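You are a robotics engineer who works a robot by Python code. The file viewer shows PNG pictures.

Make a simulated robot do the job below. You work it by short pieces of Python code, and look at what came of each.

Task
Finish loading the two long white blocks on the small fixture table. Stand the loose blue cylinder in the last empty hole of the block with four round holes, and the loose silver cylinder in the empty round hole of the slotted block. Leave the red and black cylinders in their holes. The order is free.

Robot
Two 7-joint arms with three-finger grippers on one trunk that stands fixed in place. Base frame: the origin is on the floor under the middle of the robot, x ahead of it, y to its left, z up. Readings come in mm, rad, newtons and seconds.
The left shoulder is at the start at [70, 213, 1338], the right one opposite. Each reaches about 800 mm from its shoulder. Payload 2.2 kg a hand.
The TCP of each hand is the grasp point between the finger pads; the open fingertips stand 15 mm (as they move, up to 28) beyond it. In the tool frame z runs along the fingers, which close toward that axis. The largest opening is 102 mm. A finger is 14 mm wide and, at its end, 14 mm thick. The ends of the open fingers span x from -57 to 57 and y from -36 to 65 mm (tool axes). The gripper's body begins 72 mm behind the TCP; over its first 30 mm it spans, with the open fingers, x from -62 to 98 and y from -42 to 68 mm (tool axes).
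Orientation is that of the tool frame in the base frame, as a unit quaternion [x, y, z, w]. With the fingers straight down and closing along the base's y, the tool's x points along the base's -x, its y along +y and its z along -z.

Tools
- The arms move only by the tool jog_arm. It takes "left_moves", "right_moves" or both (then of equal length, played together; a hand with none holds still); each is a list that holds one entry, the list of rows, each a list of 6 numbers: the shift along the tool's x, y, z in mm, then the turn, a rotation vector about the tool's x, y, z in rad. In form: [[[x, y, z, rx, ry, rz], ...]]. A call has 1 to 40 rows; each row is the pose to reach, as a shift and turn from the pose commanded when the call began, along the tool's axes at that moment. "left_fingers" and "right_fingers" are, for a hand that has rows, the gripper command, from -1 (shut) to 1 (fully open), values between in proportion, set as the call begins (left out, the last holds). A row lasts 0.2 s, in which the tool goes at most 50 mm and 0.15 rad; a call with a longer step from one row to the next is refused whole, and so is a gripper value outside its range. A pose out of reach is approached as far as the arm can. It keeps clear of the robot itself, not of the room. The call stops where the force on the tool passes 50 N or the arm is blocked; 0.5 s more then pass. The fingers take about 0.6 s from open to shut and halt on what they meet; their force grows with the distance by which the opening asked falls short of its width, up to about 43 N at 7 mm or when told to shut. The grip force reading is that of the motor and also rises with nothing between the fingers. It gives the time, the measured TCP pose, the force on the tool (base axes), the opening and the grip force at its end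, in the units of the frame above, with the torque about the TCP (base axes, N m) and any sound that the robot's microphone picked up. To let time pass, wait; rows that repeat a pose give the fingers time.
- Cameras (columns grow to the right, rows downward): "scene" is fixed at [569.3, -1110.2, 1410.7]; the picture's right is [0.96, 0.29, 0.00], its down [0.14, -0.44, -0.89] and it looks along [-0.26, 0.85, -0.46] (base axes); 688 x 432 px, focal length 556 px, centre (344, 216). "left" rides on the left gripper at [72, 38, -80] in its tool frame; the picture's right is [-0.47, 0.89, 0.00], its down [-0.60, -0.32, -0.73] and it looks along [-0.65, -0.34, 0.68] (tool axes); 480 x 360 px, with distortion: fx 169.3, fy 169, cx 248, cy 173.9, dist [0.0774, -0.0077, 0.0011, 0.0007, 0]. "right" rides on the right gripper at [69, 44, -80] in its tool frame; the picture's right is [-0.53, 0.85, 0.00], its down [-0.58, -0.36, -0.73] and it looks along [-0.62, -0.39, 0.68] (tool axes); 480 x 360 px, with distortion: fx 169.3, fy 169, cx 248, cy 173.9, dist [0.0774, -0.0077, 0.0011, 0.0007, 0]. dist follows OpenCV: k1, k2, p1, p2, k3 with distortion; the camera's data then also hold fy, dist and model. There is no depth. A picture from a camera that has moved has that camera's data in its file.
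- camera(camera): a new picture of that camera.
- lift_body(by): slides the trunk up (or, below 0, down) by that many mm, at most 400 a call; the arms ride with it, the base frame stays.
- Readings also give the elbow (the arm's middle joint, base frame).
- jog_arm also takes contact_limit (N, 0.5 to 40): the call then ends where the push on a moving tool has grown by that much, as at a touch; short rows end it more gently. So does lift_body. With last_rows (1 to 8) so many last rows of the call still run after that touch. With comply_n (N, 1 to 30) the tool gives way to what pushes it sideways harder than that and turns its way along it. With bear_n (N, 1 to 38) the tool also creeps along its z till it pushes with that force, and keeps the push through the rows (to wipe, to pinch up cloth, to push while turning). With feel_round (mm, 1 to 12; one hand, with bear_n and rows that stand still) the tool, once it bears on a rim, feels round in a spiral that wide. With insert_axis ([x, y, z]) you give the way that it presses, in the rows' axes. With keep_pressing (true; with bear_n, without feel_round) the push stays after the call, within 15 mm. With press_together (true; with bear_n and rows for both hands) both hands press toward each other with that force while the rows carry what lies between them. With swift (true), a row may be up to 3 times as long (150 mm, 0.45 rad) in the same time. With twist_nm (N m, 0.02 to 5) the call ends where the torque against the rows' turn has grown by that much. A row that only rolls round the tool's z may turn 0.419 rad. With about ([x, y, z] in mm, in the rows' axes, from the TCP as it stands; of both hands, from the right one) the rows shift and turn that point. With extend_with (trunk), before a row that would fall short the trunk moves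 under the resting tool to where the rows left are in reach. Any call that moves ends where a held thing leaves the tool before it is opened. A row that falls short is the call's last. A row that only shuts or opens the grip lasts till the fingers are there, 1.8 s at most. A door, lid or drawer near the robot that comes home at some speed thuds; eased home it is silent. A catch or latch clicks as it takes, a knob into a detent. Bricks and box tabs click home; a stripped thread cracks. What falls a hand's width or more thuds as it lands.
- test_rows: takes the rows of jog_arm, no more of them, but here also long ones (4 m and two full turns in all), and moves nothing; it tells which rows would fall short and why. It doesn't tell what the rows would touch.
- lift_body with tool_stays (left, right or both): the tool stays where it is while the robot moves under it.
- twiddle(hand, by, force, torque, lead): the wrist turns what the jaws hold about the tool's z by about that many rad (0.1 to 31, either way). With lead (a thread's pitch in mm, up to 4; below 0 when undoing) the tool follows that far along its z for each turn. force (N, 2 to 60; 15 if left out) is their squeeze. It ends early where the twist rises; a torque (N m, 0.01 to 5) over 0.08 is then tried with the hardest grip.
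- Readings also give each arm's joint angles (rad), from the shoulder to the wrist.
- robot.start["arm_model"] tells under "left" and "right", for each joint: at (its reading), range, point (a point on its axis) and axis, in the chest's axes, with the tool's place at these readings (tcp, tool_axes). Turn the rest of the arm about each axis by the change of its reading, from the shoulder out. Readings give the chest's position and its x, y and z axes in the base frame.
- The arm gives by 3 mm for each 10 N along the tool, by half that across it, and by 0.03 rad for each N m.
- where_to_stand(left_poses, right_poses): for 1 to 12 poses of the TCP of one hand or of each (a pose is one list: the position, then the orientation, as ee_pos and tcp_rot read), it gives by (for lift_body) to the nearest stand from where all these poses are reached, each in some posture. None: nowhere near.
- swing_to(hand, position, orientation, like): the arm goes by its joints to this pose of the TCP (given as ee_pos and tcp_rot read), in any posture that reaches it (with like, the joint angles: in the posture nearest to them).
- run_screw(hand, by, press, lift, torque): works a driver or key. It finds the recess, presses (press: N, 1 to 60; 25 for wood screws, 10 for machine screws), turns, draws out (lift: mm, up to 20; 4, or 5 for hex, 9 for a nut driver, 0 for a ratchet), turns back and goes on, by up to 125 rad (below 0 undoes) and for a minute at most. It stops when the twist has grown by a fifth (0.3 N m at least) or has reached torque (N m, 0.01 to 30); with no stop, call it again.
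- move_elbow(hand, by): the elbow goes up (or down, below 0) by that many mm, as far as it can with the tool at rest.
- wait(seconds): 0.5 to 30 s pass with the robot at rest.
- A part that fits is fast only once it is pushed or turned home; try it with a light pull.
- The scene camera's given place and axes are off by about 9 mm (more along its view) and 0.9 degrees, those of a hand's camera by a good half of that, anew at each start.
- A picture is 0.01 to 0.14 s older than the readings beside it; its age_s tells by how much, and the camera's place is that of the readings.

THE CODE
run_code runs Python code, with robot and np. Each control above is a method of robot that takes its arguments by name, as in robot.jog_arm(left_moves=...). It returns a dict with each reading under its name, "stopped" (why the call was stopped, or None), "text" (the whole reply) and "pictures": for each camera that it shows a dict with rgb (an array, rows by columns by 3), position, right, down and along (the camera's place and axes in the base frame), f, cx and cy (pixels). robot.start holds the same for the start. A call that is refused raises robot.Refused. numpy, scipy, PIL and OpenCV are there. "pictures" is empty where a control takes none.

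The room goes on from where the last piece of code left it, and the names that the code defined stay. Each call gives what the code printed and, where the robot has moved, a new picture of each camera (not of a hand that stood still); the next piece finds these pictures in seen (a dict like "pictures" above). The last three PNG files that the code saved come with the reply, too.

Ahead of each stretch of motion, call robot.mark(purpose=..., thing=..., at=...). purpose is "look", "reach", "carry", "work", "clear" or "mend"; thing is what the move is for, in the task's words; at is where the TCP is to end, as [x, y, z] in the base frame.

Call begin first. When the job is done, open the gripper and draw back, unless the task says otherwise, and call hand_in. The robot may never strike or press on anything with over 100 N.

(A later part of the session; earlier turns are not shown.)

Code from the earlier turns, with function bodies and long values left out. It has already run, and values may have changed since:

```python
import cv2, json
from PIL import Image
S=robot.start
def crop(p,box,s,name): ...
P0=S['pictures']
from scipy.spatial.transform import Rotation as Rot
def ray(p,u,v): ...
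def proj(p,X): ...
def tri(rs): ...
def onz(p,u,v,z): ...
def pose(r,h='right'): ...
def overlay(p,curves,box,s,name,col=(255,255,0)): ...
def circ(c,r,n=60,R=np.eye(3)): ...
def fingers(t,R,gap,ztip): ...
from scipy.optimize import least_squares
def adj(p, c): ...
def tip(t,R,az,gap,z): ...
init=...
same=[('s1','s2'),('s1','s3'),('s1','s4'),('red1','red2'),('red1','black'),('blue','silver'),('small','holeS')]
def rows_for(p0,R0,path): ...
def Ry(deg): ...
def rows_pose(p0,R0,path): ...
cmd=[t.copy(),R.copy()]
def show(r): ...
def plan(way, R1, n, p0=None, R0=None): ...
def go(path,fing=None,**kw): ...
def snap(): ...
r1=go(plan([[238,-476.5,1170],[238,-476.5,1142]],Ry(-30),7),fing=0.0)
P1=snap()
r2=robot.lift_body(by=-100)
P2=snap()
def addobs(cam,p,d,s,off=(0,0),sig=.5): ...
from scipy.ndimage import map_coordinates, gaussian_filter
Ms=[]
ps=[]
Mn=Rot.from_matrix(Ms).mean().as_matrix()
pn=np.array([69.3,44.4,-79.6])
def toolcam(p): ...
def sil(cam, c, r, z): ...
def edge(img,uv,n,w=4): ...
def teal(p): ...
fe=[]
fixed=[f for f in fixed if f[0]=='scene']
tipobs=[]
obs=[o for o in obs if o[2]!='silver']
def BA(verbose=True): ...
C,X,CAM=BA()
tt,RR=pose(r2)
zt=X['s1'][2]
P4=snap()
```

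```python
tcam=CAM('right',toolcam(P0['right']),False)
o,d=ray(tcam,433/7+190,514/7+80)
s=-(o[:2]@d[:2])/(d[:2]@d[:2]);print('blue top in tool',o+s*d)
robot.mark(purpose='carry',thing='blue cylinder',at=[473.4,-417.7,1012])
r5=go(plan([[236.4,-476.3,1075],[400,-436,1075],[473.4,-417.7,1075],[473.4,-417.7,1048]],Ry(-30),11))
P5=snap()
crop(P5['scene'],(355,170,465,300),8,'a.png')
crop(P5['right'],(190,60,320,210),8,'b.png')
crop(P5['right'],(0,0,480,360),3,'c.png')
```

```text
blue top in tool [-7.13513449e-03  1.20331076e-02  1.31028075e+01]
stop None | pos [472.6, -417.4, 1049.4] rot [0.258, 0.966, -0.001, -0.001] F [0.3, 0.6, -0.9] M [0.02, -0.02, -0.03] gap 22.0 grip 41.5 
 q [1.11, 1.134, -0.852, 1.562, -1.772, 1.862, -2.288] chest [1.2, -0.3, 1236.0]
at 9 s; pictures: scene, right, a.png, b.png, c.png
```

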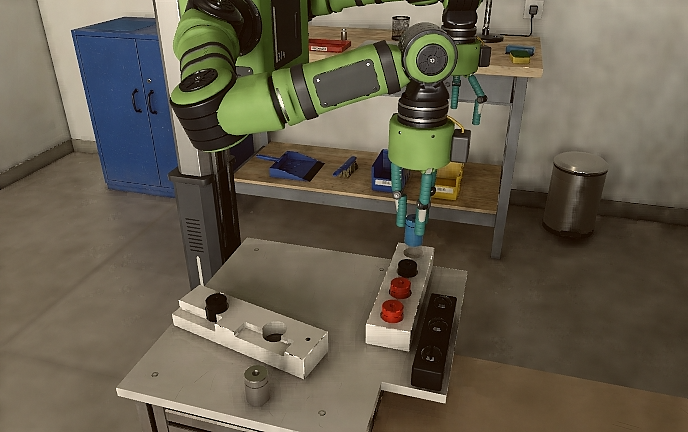

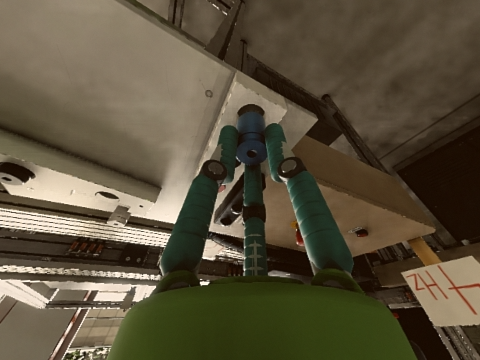

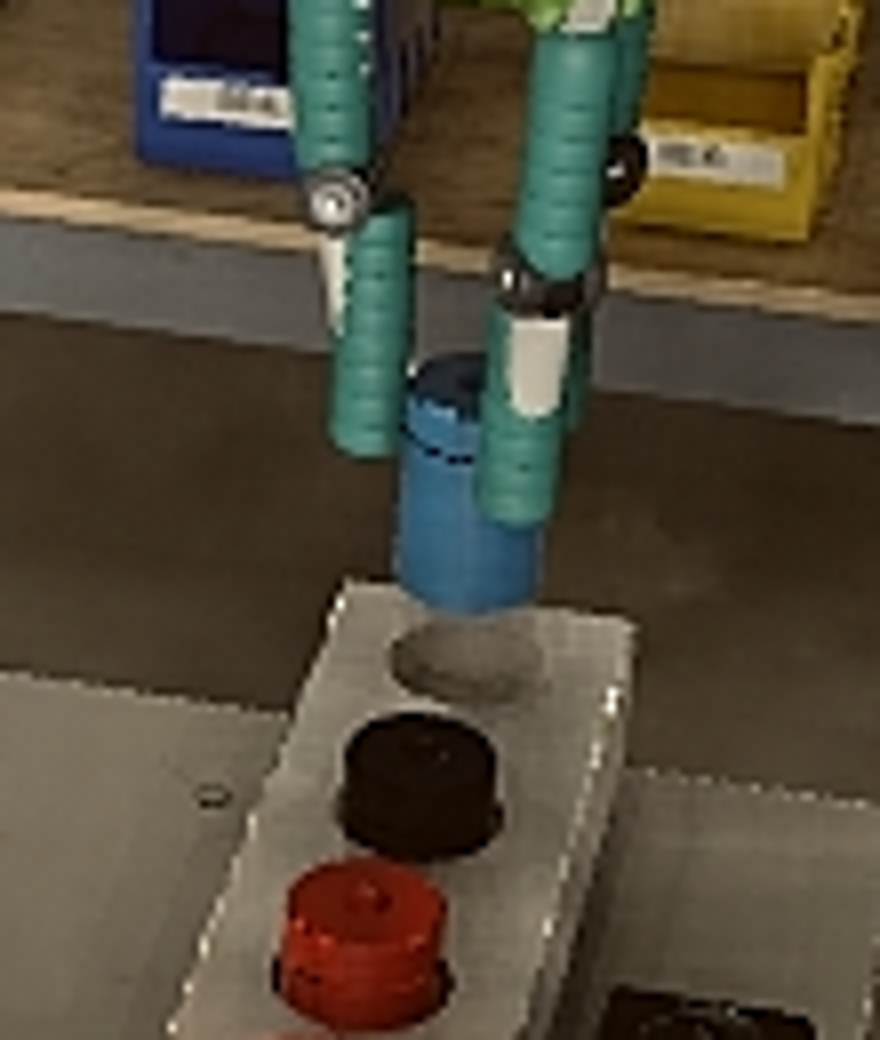

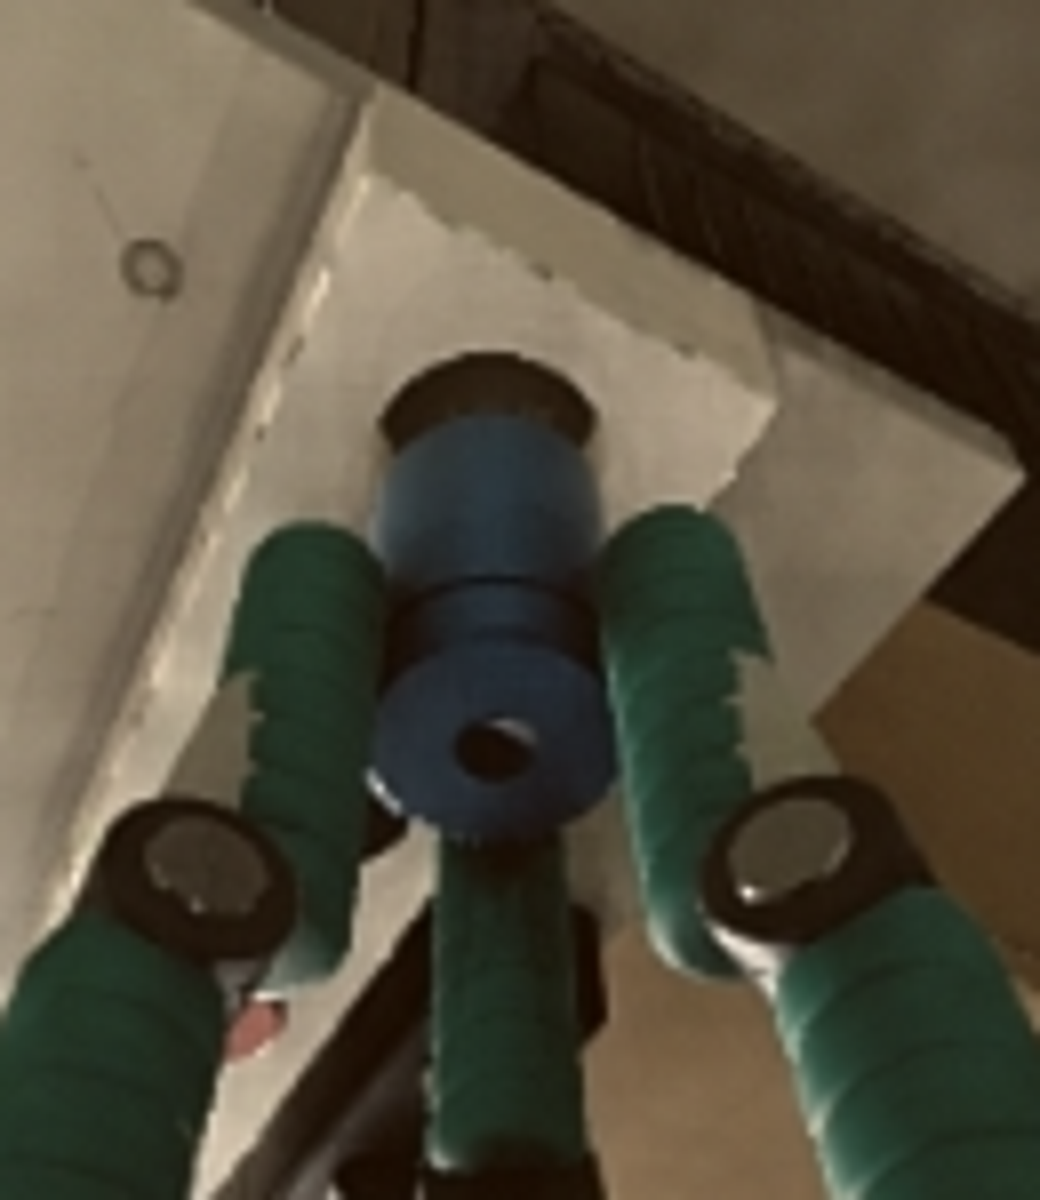

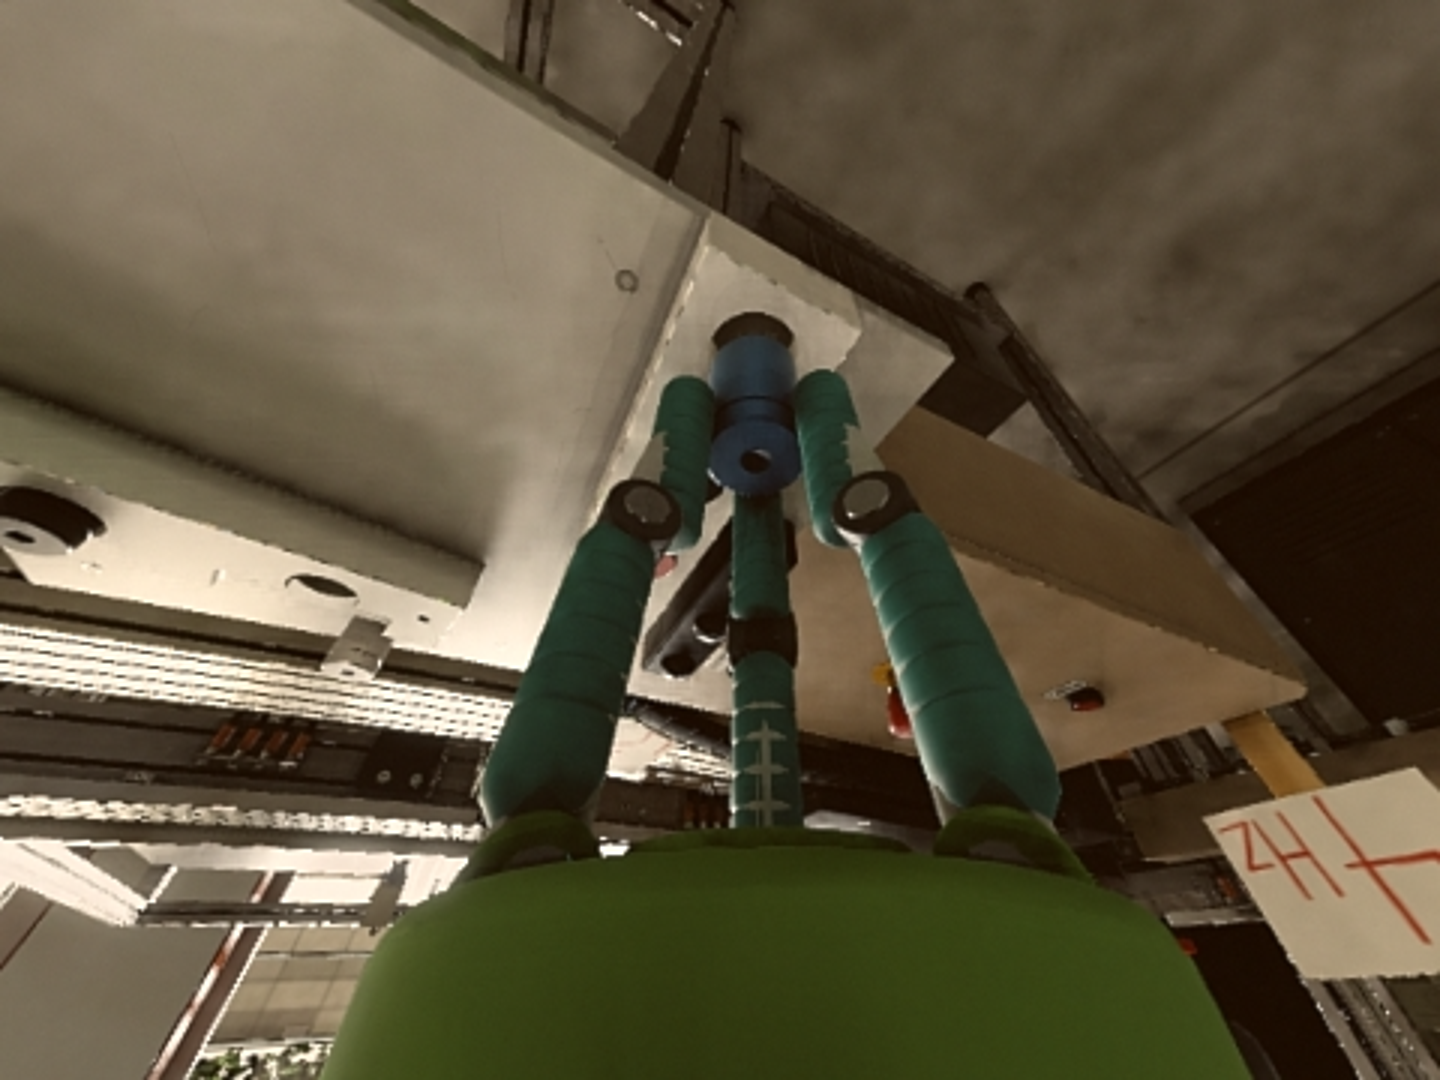

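```python
addobs('right',P5['right'],{'s2':(151,268)},8,(190,60))
addobs('right',P5['right'],{'small':(424,619),'blackS':(19,537),'silver':(347,671)},3,sig=.7)
addobs('right',P4['right'],{'s1':(274.3,68.3)},1,sig=.7)
obs.append(('scene',P0['scene'],'silver',225+278/9,305+612/9,.5));init['silver']=[358,-708,985]
C,X,CAM=BA()
def rimfit(cam,p,c0,r0,angs,z,sign=1,w=3,fixr=None):
    g=gaussian_filter(p['rgb'].astype(float).mean(2),.4);c=np.array(c0[:2],float);r=r0
    for it in range(2):
        E=[]
        for a in np.radians(angs):
            u=np.array([np.cos(a),np.sin(a)])
            e,e2,e3=proj(cam,np.array([[*(c+r*u),z],[*(c+(r+1)*u),z],[*(c+r*u+.2*np.array([-u[1],u[0]])),z]]))
            d=(e3-e)/np.linalg.norm(e3-e);n=np.array([-d[1],d[0]]);n*=np.sign(n@(e2-e))
            pt,gg=edge(-sign*g,e,n,w);E.append(onz(cam,*pt,z)[:2])
        E=np.array(E)
        o=least_squares(lambda x:np.r_[np.linalg.norm(E-x[:2],axis=1)-x[2],(x[2]-(fixr or r0))*(10 if fixr else .01)],[*c,r],loss='soft_l1',f_scale=.3)
        c,r=o.x[:2],o.x[2]
    return c,r,np.std(o.fun[:-1]),E
cam5=CAM('right',P5['right']);zb=X['hole4'][2]
for fr_ in (None,14,14.5):
    c,r,sd,E=rimfit(cam5,P5['right'],X['hole4'],14.3,np.arange(117-65,117+66,5),zb,fixr=fr_);print(c,r,sd)
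# tool axis as seen from this camera
Mc=np.stack([cam5['right'],cam5['down'],cam5['along']],1);Mt=np.stack([tcam['right'],tcam['down'],tcam['along']],1)
tcam=CAM('right',toolcam(P0['right']),False)
def toolof(cam):
    Mc=np.stack([cam['right'],cam['down'],cam['along']],1);Mt=np.stack([tcam['right'],tcam['down'],tcam['along']],1)
    Rr=Mc@Mt.T;return cam['position']-Rr@tcam['position'],Rr
t5,R5=toolof(cam5);print('tcp',t5,'bottom',t5+R5@[0,0,53.3])
cs=[circ([*c,zb],r),circ(t5+R5@[0,0,53.3],12.5,60,R5),circ(t5+R5@[0,0,13.1],12.5,60,R5)]
overlay(cam5,cs,(220,85,285,175),12,'a.png')
overlay(CAM('scene',P5['scene']),cs,(390,200,440,275),14,'b.png')
```

```text
cost 48.84261649842915 332
scene [6.3 0.6 7.4] [-0.85  0.43  0.56]
right [-2.8  4.1 -2.3] [ 0.37 -0.24  0.08]
ex [ 1.1790e+00  6.6150e+00  2.7935e+01 -4.0000e-03 -3.2000e-02 -1.9700e-01] [0.24  0.068 0.867 0.004 0.364 0.571]
pp [-0.2   0.05 -0.04] [ 0.     -0.0017 -0.    ]
pp [ 0.32  0.09 -0.41] [-0.0001  0.0036  0.0004]
pp [0.   0.33 0.45] [-0.0009 -0.0014  0.0002]
pp [-0.   -0.35 -0.03] [ 0.0011 -0.0002  0.0019]
pp [ 0.04 -0.15 -0.1 ] [0.0004 0.0001 0.    ]
blue [ 236.4 -476.6  988.2] [0.5 0.8 1.1]
blackS [ 261.1 -611.8  989.7] [0.7 1.  1.1]
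red1 [ 473.7 -566.9  991. ] [1.  1.3 1.1]
red2 [ 474.  -516.3  991.1] [0.9 0.9 1. ]
black [ 473.5 -466.7  990.6] [0.9 1.  1.1]
hole4 [ 473.6 -418.3  978. ] [0.9 0.9 1.1]
small [ 390.2 -637.7  978.2] [0.9 1.1 1.1]
s1 [ 229.6 -429.8  948. ] [0.5 0.6 1. ]
s2 [ 429.8 -429.5  947.9] [0.7 0.7 1. ]
s3 [ 230.3 -710.4  948.1] [1.  1.2 1. ]
s4 [ 430.9 -709.8  948. ] [1.1 1.1 1. ]
holeS [ 346.5 -631.2  978.2] [1.  1.4 1.2]
silver [ 357.4 -707.8  982.2] [1.1 1.4 1.5]
res right red1 [ 0.2 -1. ]
res scene black [-0.4 -0.9]
res right blackS [-0.1 -1.2]
[ 474.04109113 -419.81424044] 14.654725248250722 0.11918951456271523
[ 473.70488854 -419.11121707] 14.006835836726724 0.16202398646674837
[ 473.95404299 -419.64250554] 14.501273108666792 0.11166171859117502
tcp [ 472.72367357 -417.23237214 1047.40196794] bottom [ 472.66501526 -417.21262737  994.10200388]
at 9 s; pictures: a.png, b.png
```

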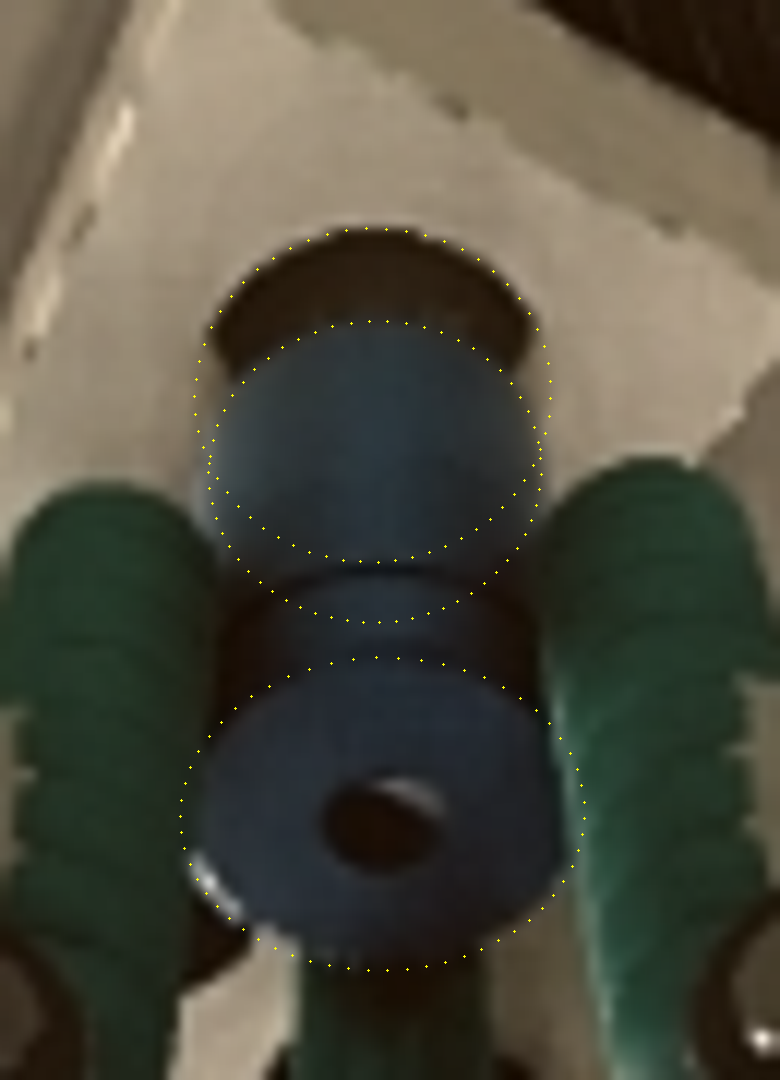

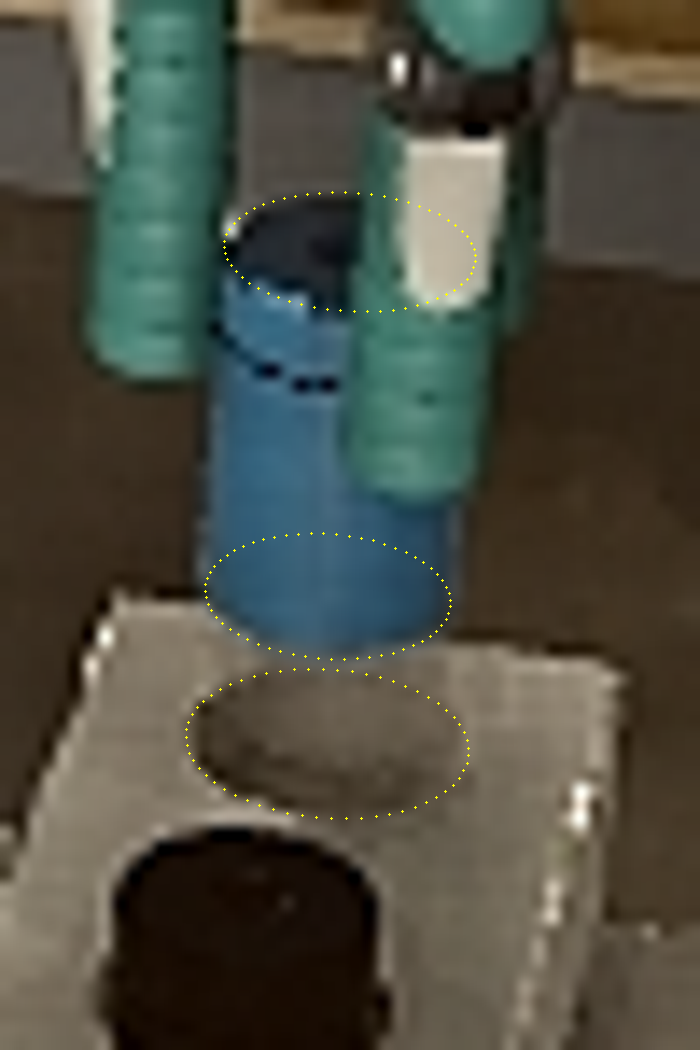

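```python
robot.mark(purpose='carry',thing='blue cylinder',at=[474.3,-419.3,1010])
xy=cmd[0][:2]+[0.9,-1.6]
zs=[1043,1038,1034,1031,1027.5,1023,1018.5,1015,1012.5,1010.5,1008.7,1007,1005.5]
r6=go([(np.array([*xy,z]),Ry(-30)) for z in zs],contact_limit=4)
print(r6['text'])
P6=snap()
crop(P6['scene'],(380,200,450,290),12,'a.png')
crop(P6['right'],(190,70,320,210),8,'b.png')
```

```text
stop stopped in row 12 (right hand): the force on the tool changed by as much as was asked; the commanded pose now lies on the row's line, as far along as the tool got | pos [473.2, -418.7, 1013.0] rot [0.258, 0.966, -0.001, -0.001] F [0.0, -0.1, 0.3] M [0.03, 0.02, -0.02] gap 22.0 grip 41.0 
 q [1.037, 1.141, -0.873, 1.557, -1.792, 1.77, -2.299] chest [1.1, -0.2, 1235.9]
time_s: 11.7
left_ee_pos: [474.4, -44.3, 1077.2]
left_tcp_rot: [0.0, 1.0, 0.0, 0.0]
left_ft_force: [-0.2, -0.1, -0.2]
left_moment: [-0.02, -0.03, -0.01]
left_finger_gap: 99.9
left_grip_force: 0.0
left_joint angles: [1.719, 0.096, -1.587, 1.381, 1.717, -1.599, 1.286]
left_elbow: [369.3, 215.6, 1280.9]
right_ee_pos: [473.2, -418.7, 1013.0]
right_tcp_rot: [0.258, 0.966, -0.001, -0.001]
right_ft_force: [0.0, -0.1, 0.3]
right_moment: [0.03, 0.02, -0.02]
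right_finger_gap: 22.0
right_grip_force: 41.0
right_joint angles: [1.037, 1.141, -0.873, 1.557, -1.792, 1.77, -2.299]
right_elbow: [204.1, -476.7, 1176.8]
right joints allow a turn about the tool's z of: [5.411, -0.698]
trunk travel left (down, up): [-773.0, 167.0]
chest position: [1.1, -0.2, 1235.9]
chest axes: [[1.0, 0.0, 0.0], [0.0, 1.0, -0.0001], [0.0, 0.0001, 1.0]]
stopped in row 12 (right hand): the force on the tool changed by as much as was asked; the commanded pose now lies on the row's line, as far along as the tool got
at 12 s; pictures: scene, right, a.png, b.png
```

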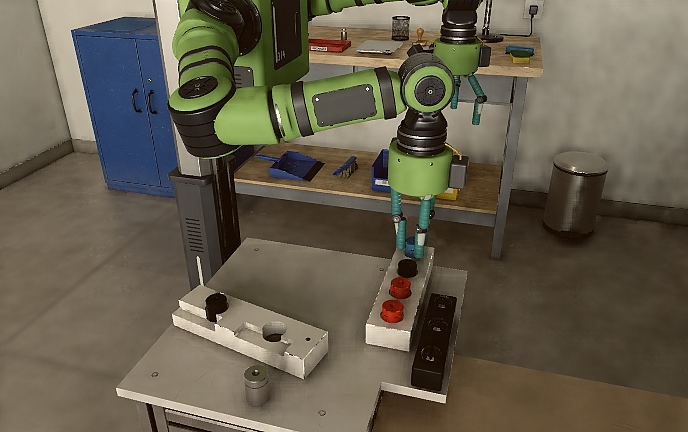

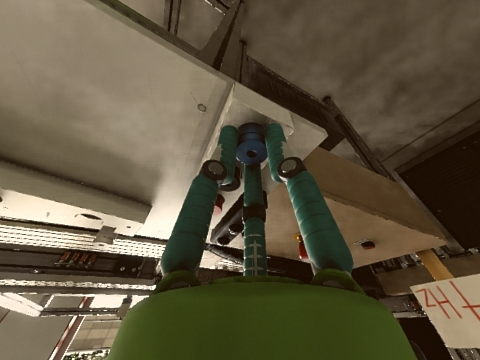

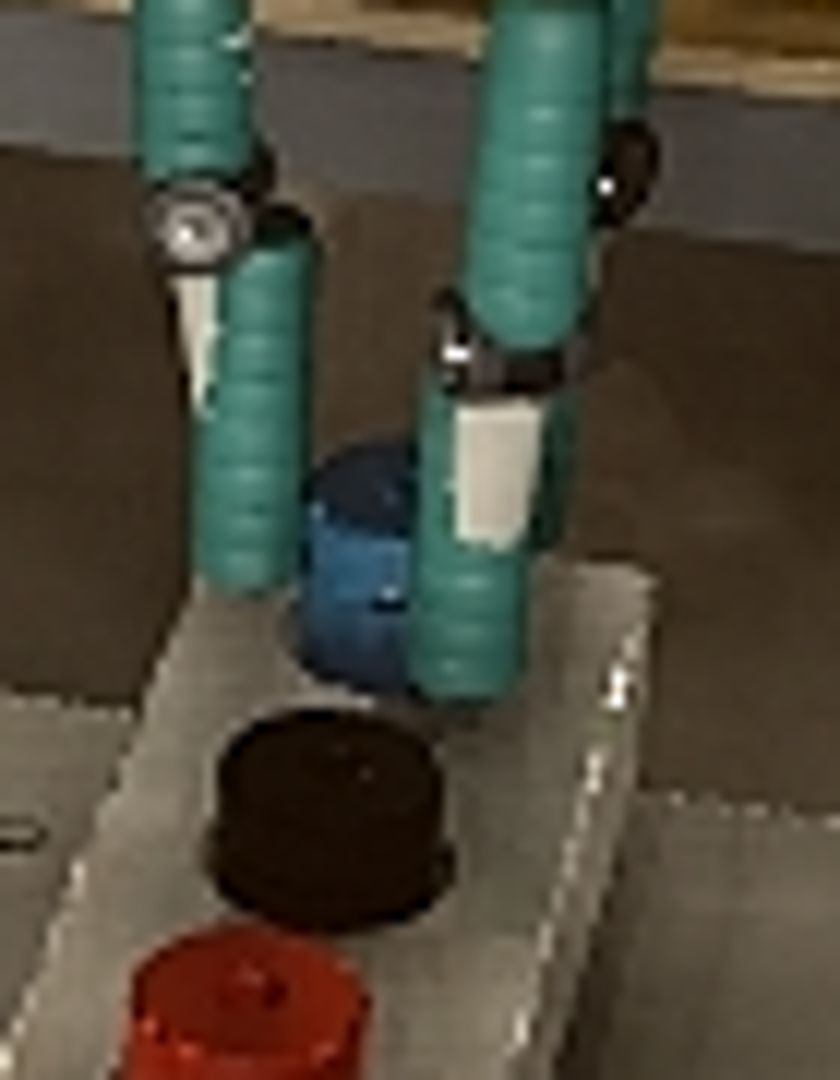

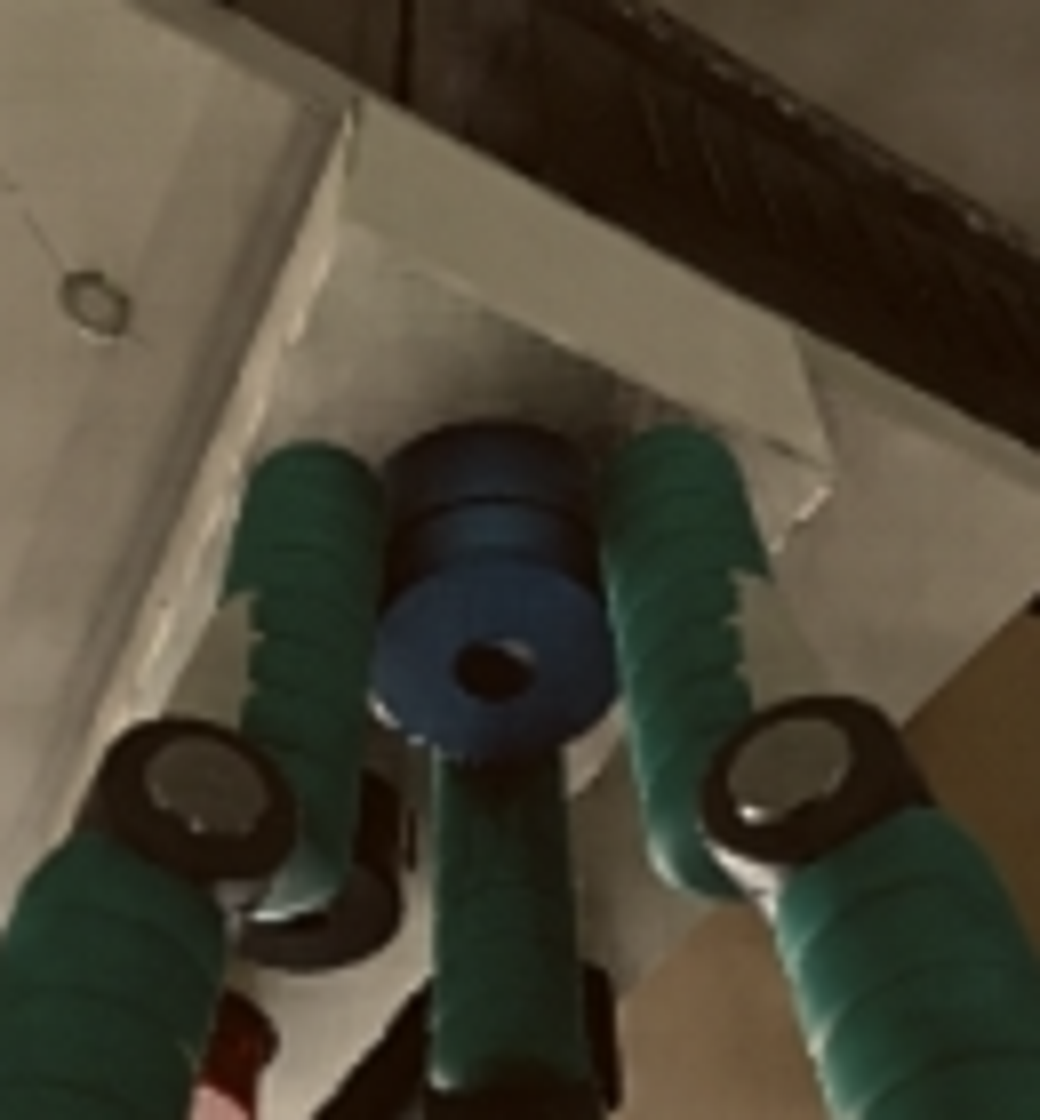

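```python
robot.mark(purpose='clear',thing='blue cylinder',at=[473.5,-419,1050])
r7=go([(cmd[0].copy(),cmd[1])],fing=-0.13)
p=cmd[0].copy()
path=plan([[p[0],p[1],1085],[p[0],p[1],1090],[400,-600,1075],[357.4,-707.8,1075],[357.4,-707.8,1034]],Ry(-60),14)
for a,b in path: print(a.round(1),end=' ')
print(robot.test_rows(right_moves=[rows_pose(cmd[0],cmd[1],path+[([357.4,-707.8,998],Ry(-60))])])['text'])
assert r7['right_finger_gap']>38
robot.mark(purpose='reach',thing='silver cylinder',at=[357.4,-707.8,1000])
r8=go(path)
P8=snap()
crop(P8['scene'],(200,290,330,425),8,'a.png')
crop(P8['right'],(190,60,320,210),8,'b.png')
crop(P8['right'],(0,0,480,360),3,'c.png')
```

```text
stop None | pos [473.1, -418.6, 1012.9] rot [0.258, 0.966, -0.001, -0.001] F [0.9, 0.7, 0.3] M [-0.03, -0.02, -0.01] gap 42.0 grip 0.1 
 q [1.037, 1.141, -0.873, 1.559, -1.792, 1.77, -2.299] chest [1.1, -0.3, 1236.0]
[ 473.2 -418.7 1023. ] [ 472.8 -419.8 1039.7] [ 469.3 -428.4 1060.3] [ 459.9 -451.8 1072.8] [ 447.8 -481.8 1077.3] [ 434.5 -514.9 1078.3] [ 420.6 -549.4 1077.3] [ 406.8 -583.9 1075. ] [ 393.6 -616.9 1071.6] [ 381.6 -647.  1067.1] [ 371.3 -672.8 1061.3] [ 363.3 -692.9 1053.6] [ 358.5 -705.1 1043.4] [ 357.4 -707.8 1034. ] every row is in reach
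stop None | pos [358.4, -709.1, 1032.1] rot [0.499, 0.867, 0.004, -0.001] F [-0.7, 0.1, -0.1] M [0.02, 0.0, 0.02] gap 42.0 grip 0.0 
 q [1.23, 1.276, -0.815, 0.565, -1.981, 1.712, -2.873] chest [1.1, -0.2, 1236.0]
at 16 s; pictures: scene, right, a.png, b.png, c.png
```

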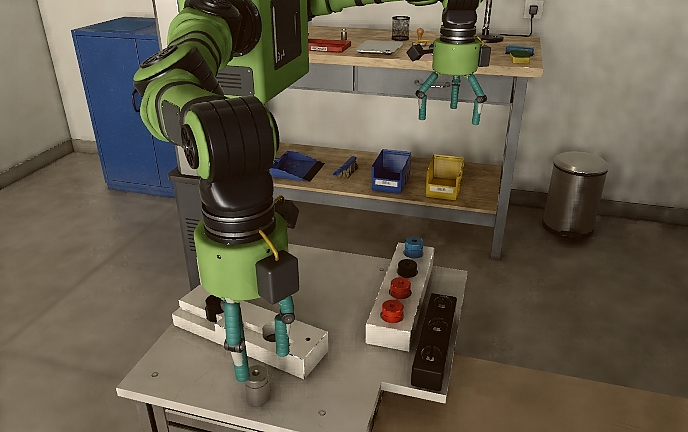

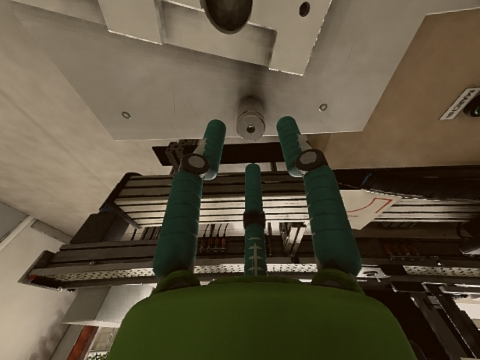

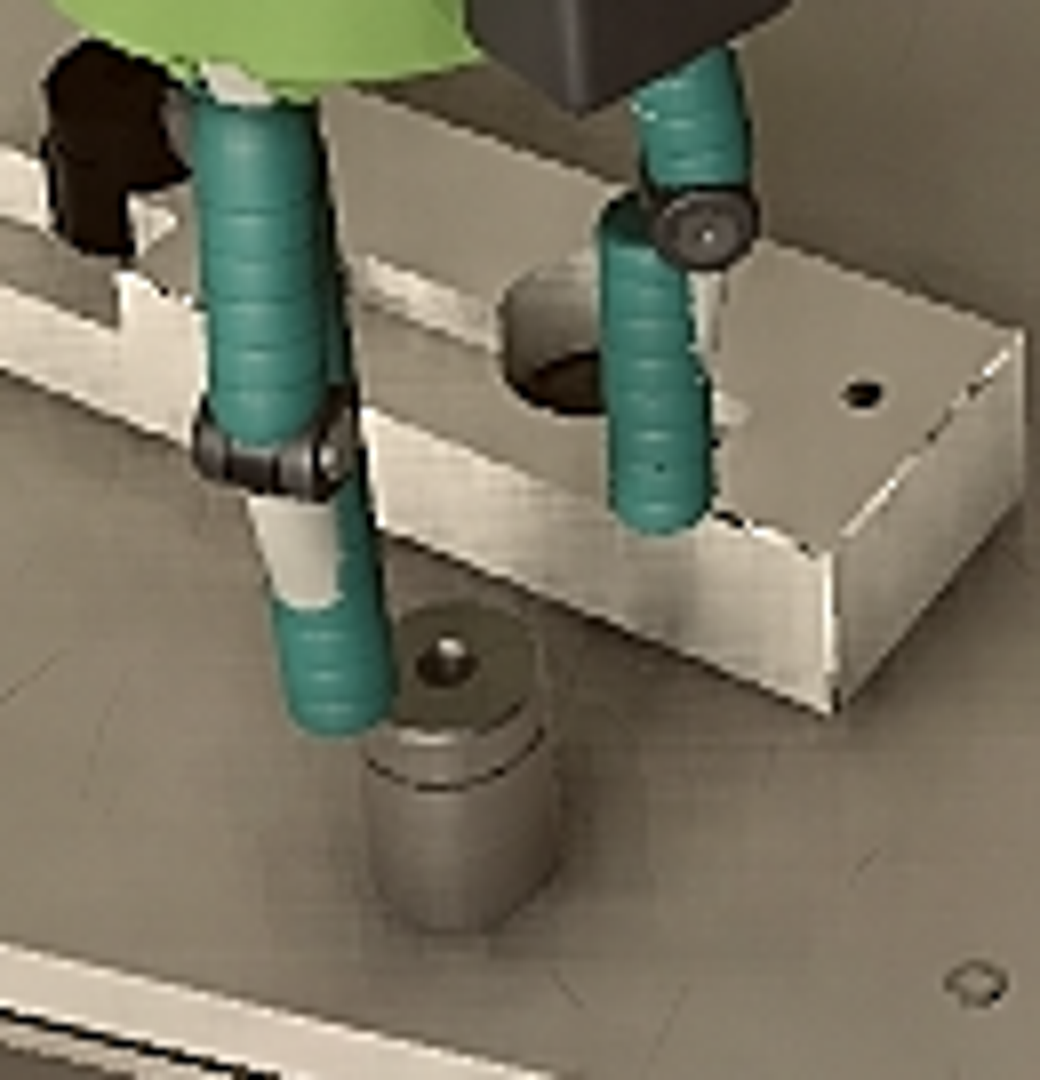

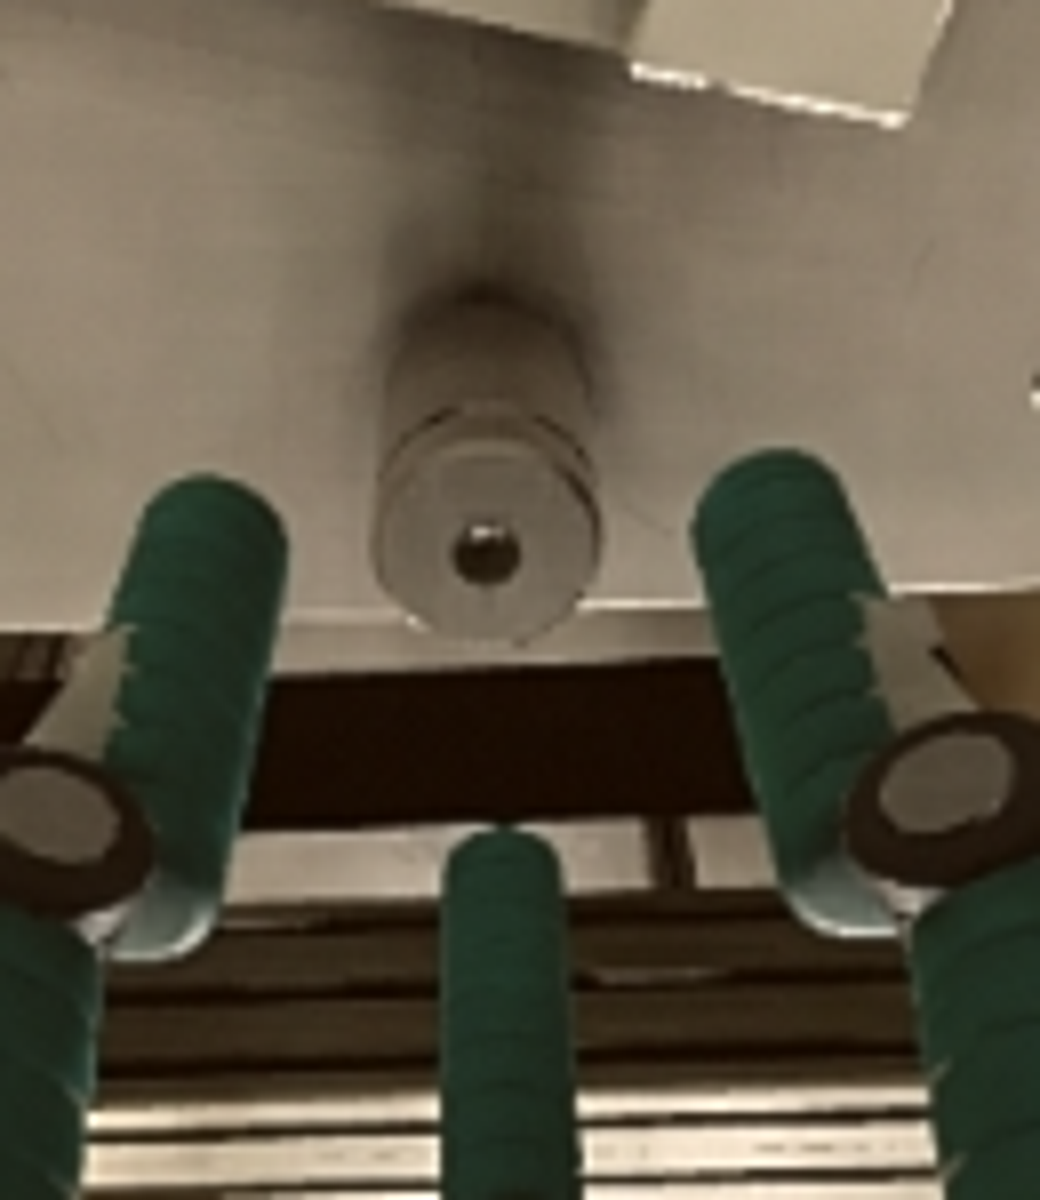

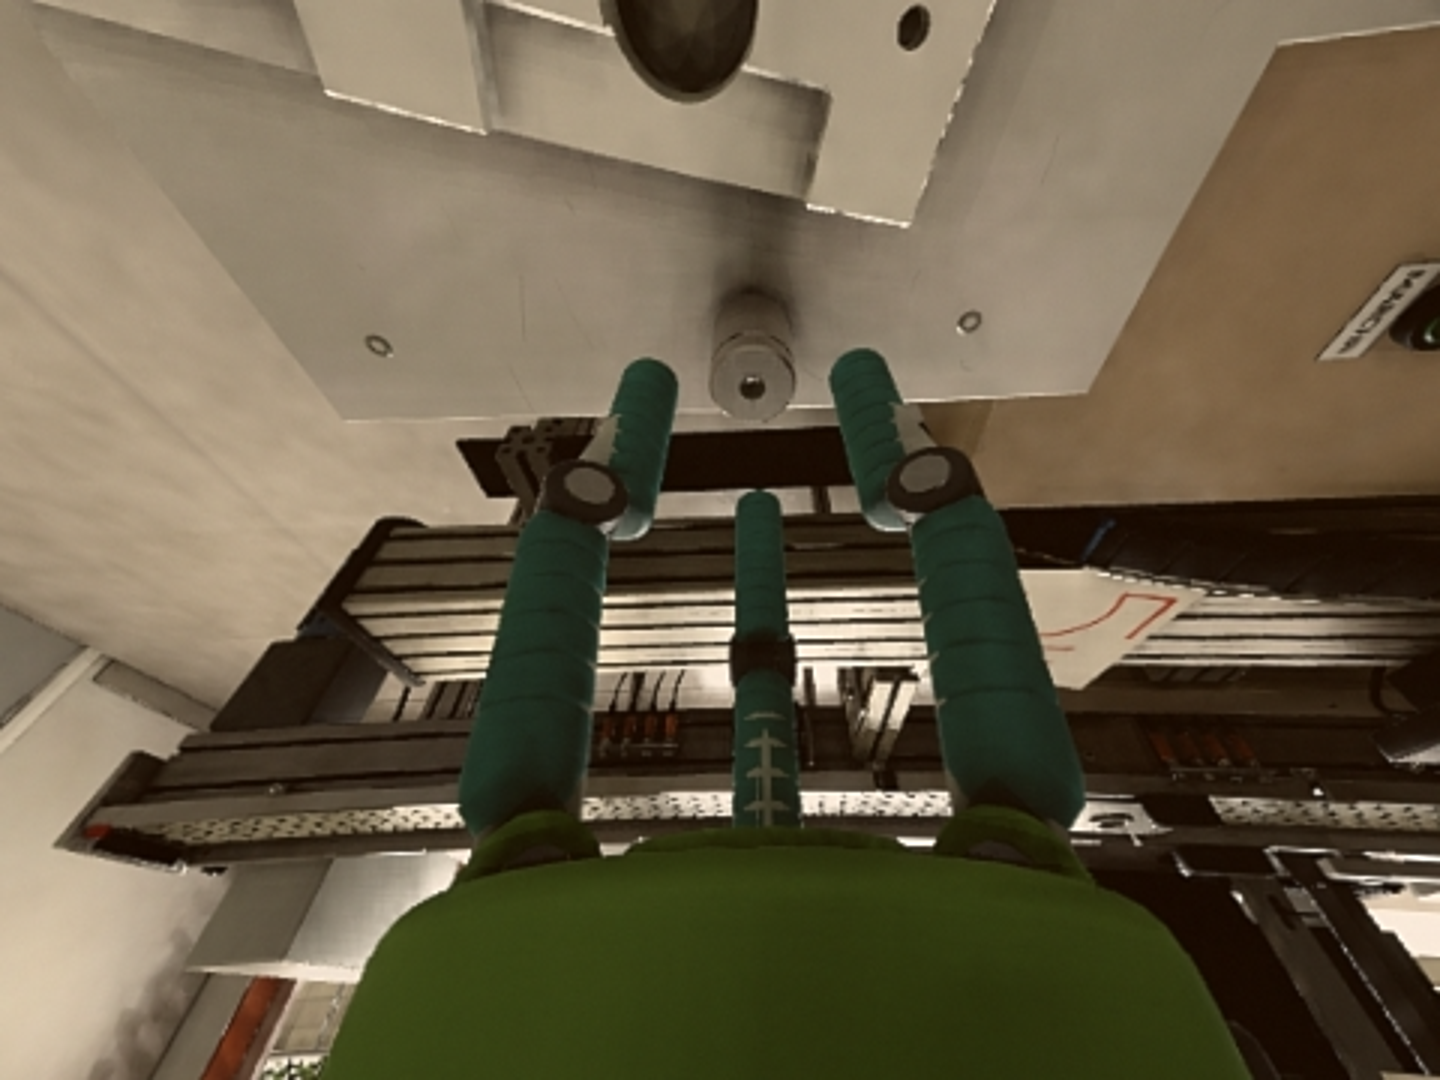

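```python
addobs('right',P8['right'],{'silver':(487,552)},8,(190,60))
addobs('right',P8['right'],{'small':(913,26),'s3':(378.5,345.5),'s4':(969,322)},3)
for az,uv in ((90,(661,508)),(210,(342,709))): tipobs.append((r8,az,42.0,uv[0]/8+200,uv[1]/8+290))
C,X,CAM=BA()
tcam=CAM('right',toolcam(P0['right']),False)
cam8=CAM('right',P8['right']);t8,R8=toolof(cam8);print('tcp',t8,'axis',R8[:,2],'silver in tool',R8.T@(X['silver']-t8))
zt=X['s4'][2];zb=X['small'][2]
c,r,sd,E=rimfit(cam8,P8['right'],X['holeS'],14.3,np.arange(200,331,5),zb-7);print(c,r,sd)
cs=[circ([*c,zb-7],r),circ([*c,zb-20],r),circ(X['silver'],12.5),circ([*X['silver'][:2],zt],12.5)]
overlay(cam8,cs,(170,0,320,150),7,'a.png')
overlay(CAM('scene',P0['scene']),cs+[circ([*c,zb],r)],(230,305,310,415),10,'b.png')
```

```text
cost 51.48685273691332 350
scene [5.1 0.3 8.6] [-0.85  0.5   0.61]
right [-2.7  4.3 -2.4] [ 0.39 -0.27  0.12]
ex [ 1.2470e+00  6.6270e+00  2.7557e+01 -5.0000e-03 -7.0000e-03 -2.9000e-02] [0.216 0.066 0.804 0.004 0.349 0.532]
pp [-0.2   0.08  0.03] [-0.0001 -0.0016  0.0002]
pp [ 0.3   0.06 -0.39] [0.0001 0.0032 0.0004]
pp [-0.04  0.27  0.42] [-0.0007 -0.0016  0.0002]
pp [-0.1  -0.33 -0.1 ] [ 0.0008 -0.0008  0.0016]
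pp [ 0.   -0.22 -0.13] [ 0.0006  0.     -0.0001]
pp [ 0.6  -0.06 -0.14] [0.0003 0.0014 0.0006]
blue [ 236.1 -476.2  988.5] [0.5 0.7 1. ]
blackS [ 260.7 -611.3  990. ] [0.6 0.8 1. ]
red1 [ 473.  -566.6  991.1] [0.8 1.2 0.9]
red2 [ 473.4 -516.1  991.3] [0.7 0.8 0.9]
black [ 473.  -466.6  990.8] [0.8 0.9 1. ]
hole4 [ 473.1 -418.3  978.2] [0.8 0.8 1. ]
small [ 389.3 -637.1  978.3] [0.5 0.6 1. ]
s1 [ 229.4 -429.5  948.2] [0.5 0.6 0.9]
s2 [ 429.5 -429.4  948.1] [0.6 0.7 0.9]
s3 [ 229.7 -709.5  948.3] [0.7 0.7 0.9]
s4 [ 429.8 -709.2  948.1] [0.6 0.7 0.9]
holeS [ 345.8 -630.6  978.3] [0.8 1.2 1. ]
silver [ 356.9 -708.1  983.1] [0.5 0.7 1. ]
res right red1 [ 0.2 -1. ]
res scene black [-0.3 -1. ]
res right blackS [-0.  -1.3]
tcp [ 356.99090534 -707.86845072 1031.19470151] axis [ 0.00408926  0.00551266 -0.99997644] silver in tool [-0.26605061 -0.46331965 48.05471804]
[ 345.29812311 -632.30474834] 14.048836027924587 0.22354453302992602
at 16 s; pictures: a.png, b.png
```

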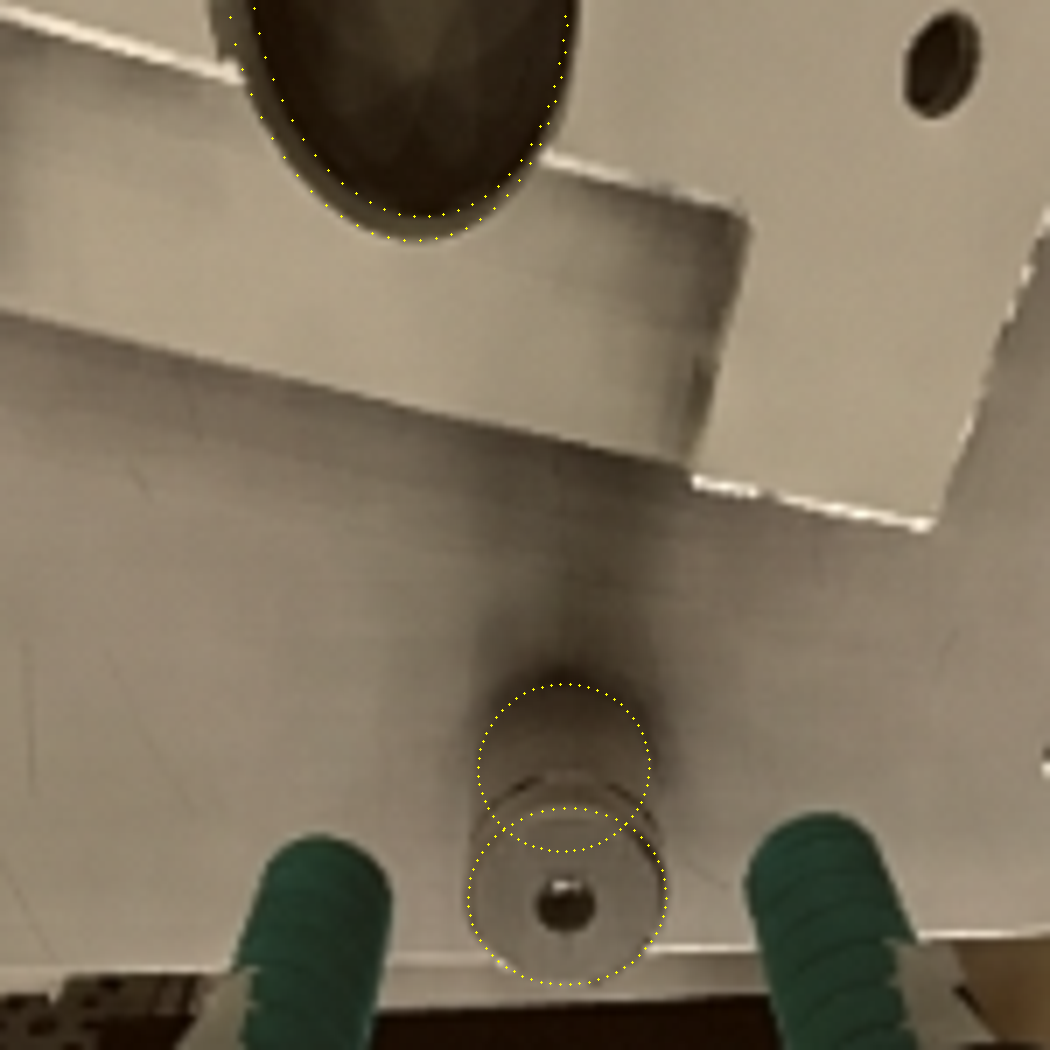

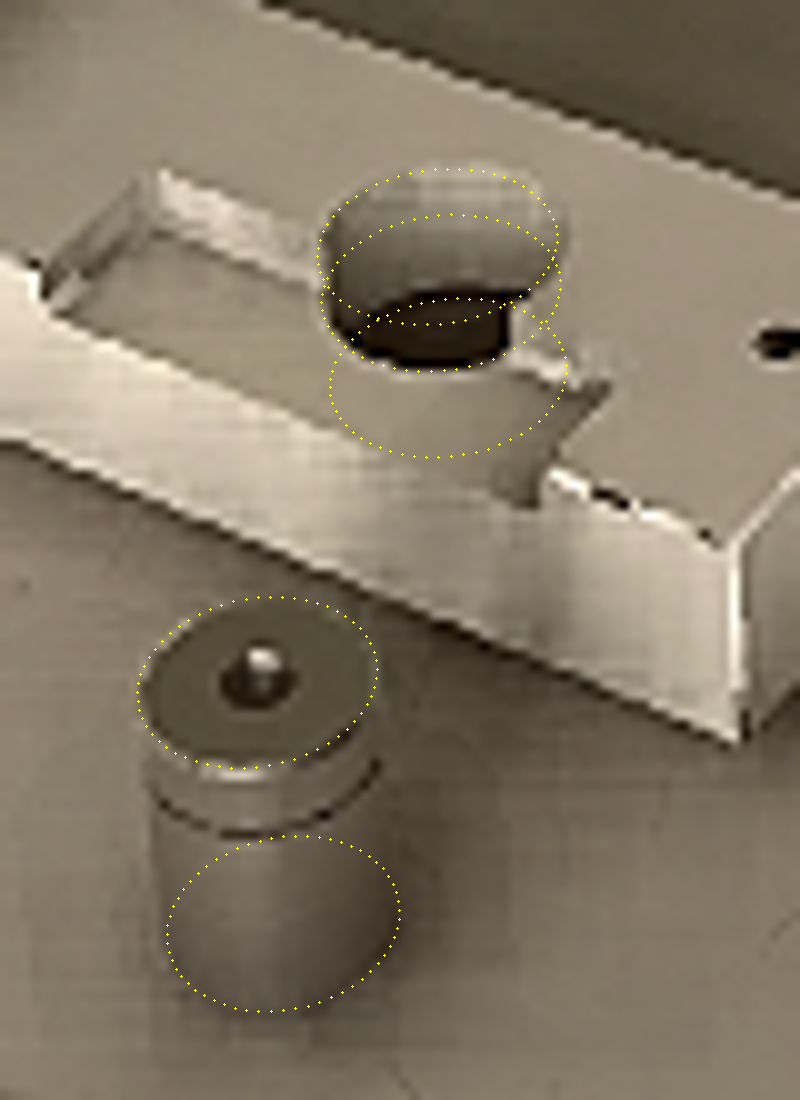

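```python
robot.mark(purpose='reach',thing='silver cylinder',at=[357.2,-708.1,1000])
r9=go(plan([[357.2,-708.1,1001.5]],Ry(-60),4))
r10=go([(cmd[0].copy(),cmd[1])],fing=-0.65)
P10=snap()
crop(P10['scene'],(200,290,330,425),8,'a.png')
crop(P10['right'],(190,80,320,230),7,'b.png')
```

```text
stop None | pos [357.4, -709.6, 1000.4] rot [0.499, 0.867, 0.003, -0.001] F [0.5, 0.0, 0.4] M [-0.01, -0.02, -0.01] gap 42.0 grip 0.1 
 q [1.129, 1.267, -0.812, 0.548, -1.92, 1.634, -2.875] chest [1.1, -0.3, 1236.0]
stop None | pos [356.8, -708.1, 999.8] rot [0.499, 0.867, 0.002, 0.0] F [-0.2, -0.9, -0.4] M [-0.05, -0.01, -0.03] gap 22.6 grip 26.4 
 q [1.126, 1.267, -0.812, 0.548, -1.918, 1.632, -2.875] chest [0.9, -0.1, 1236.0]
at 17 s; pictures: scene, right, a.png, b.png
```

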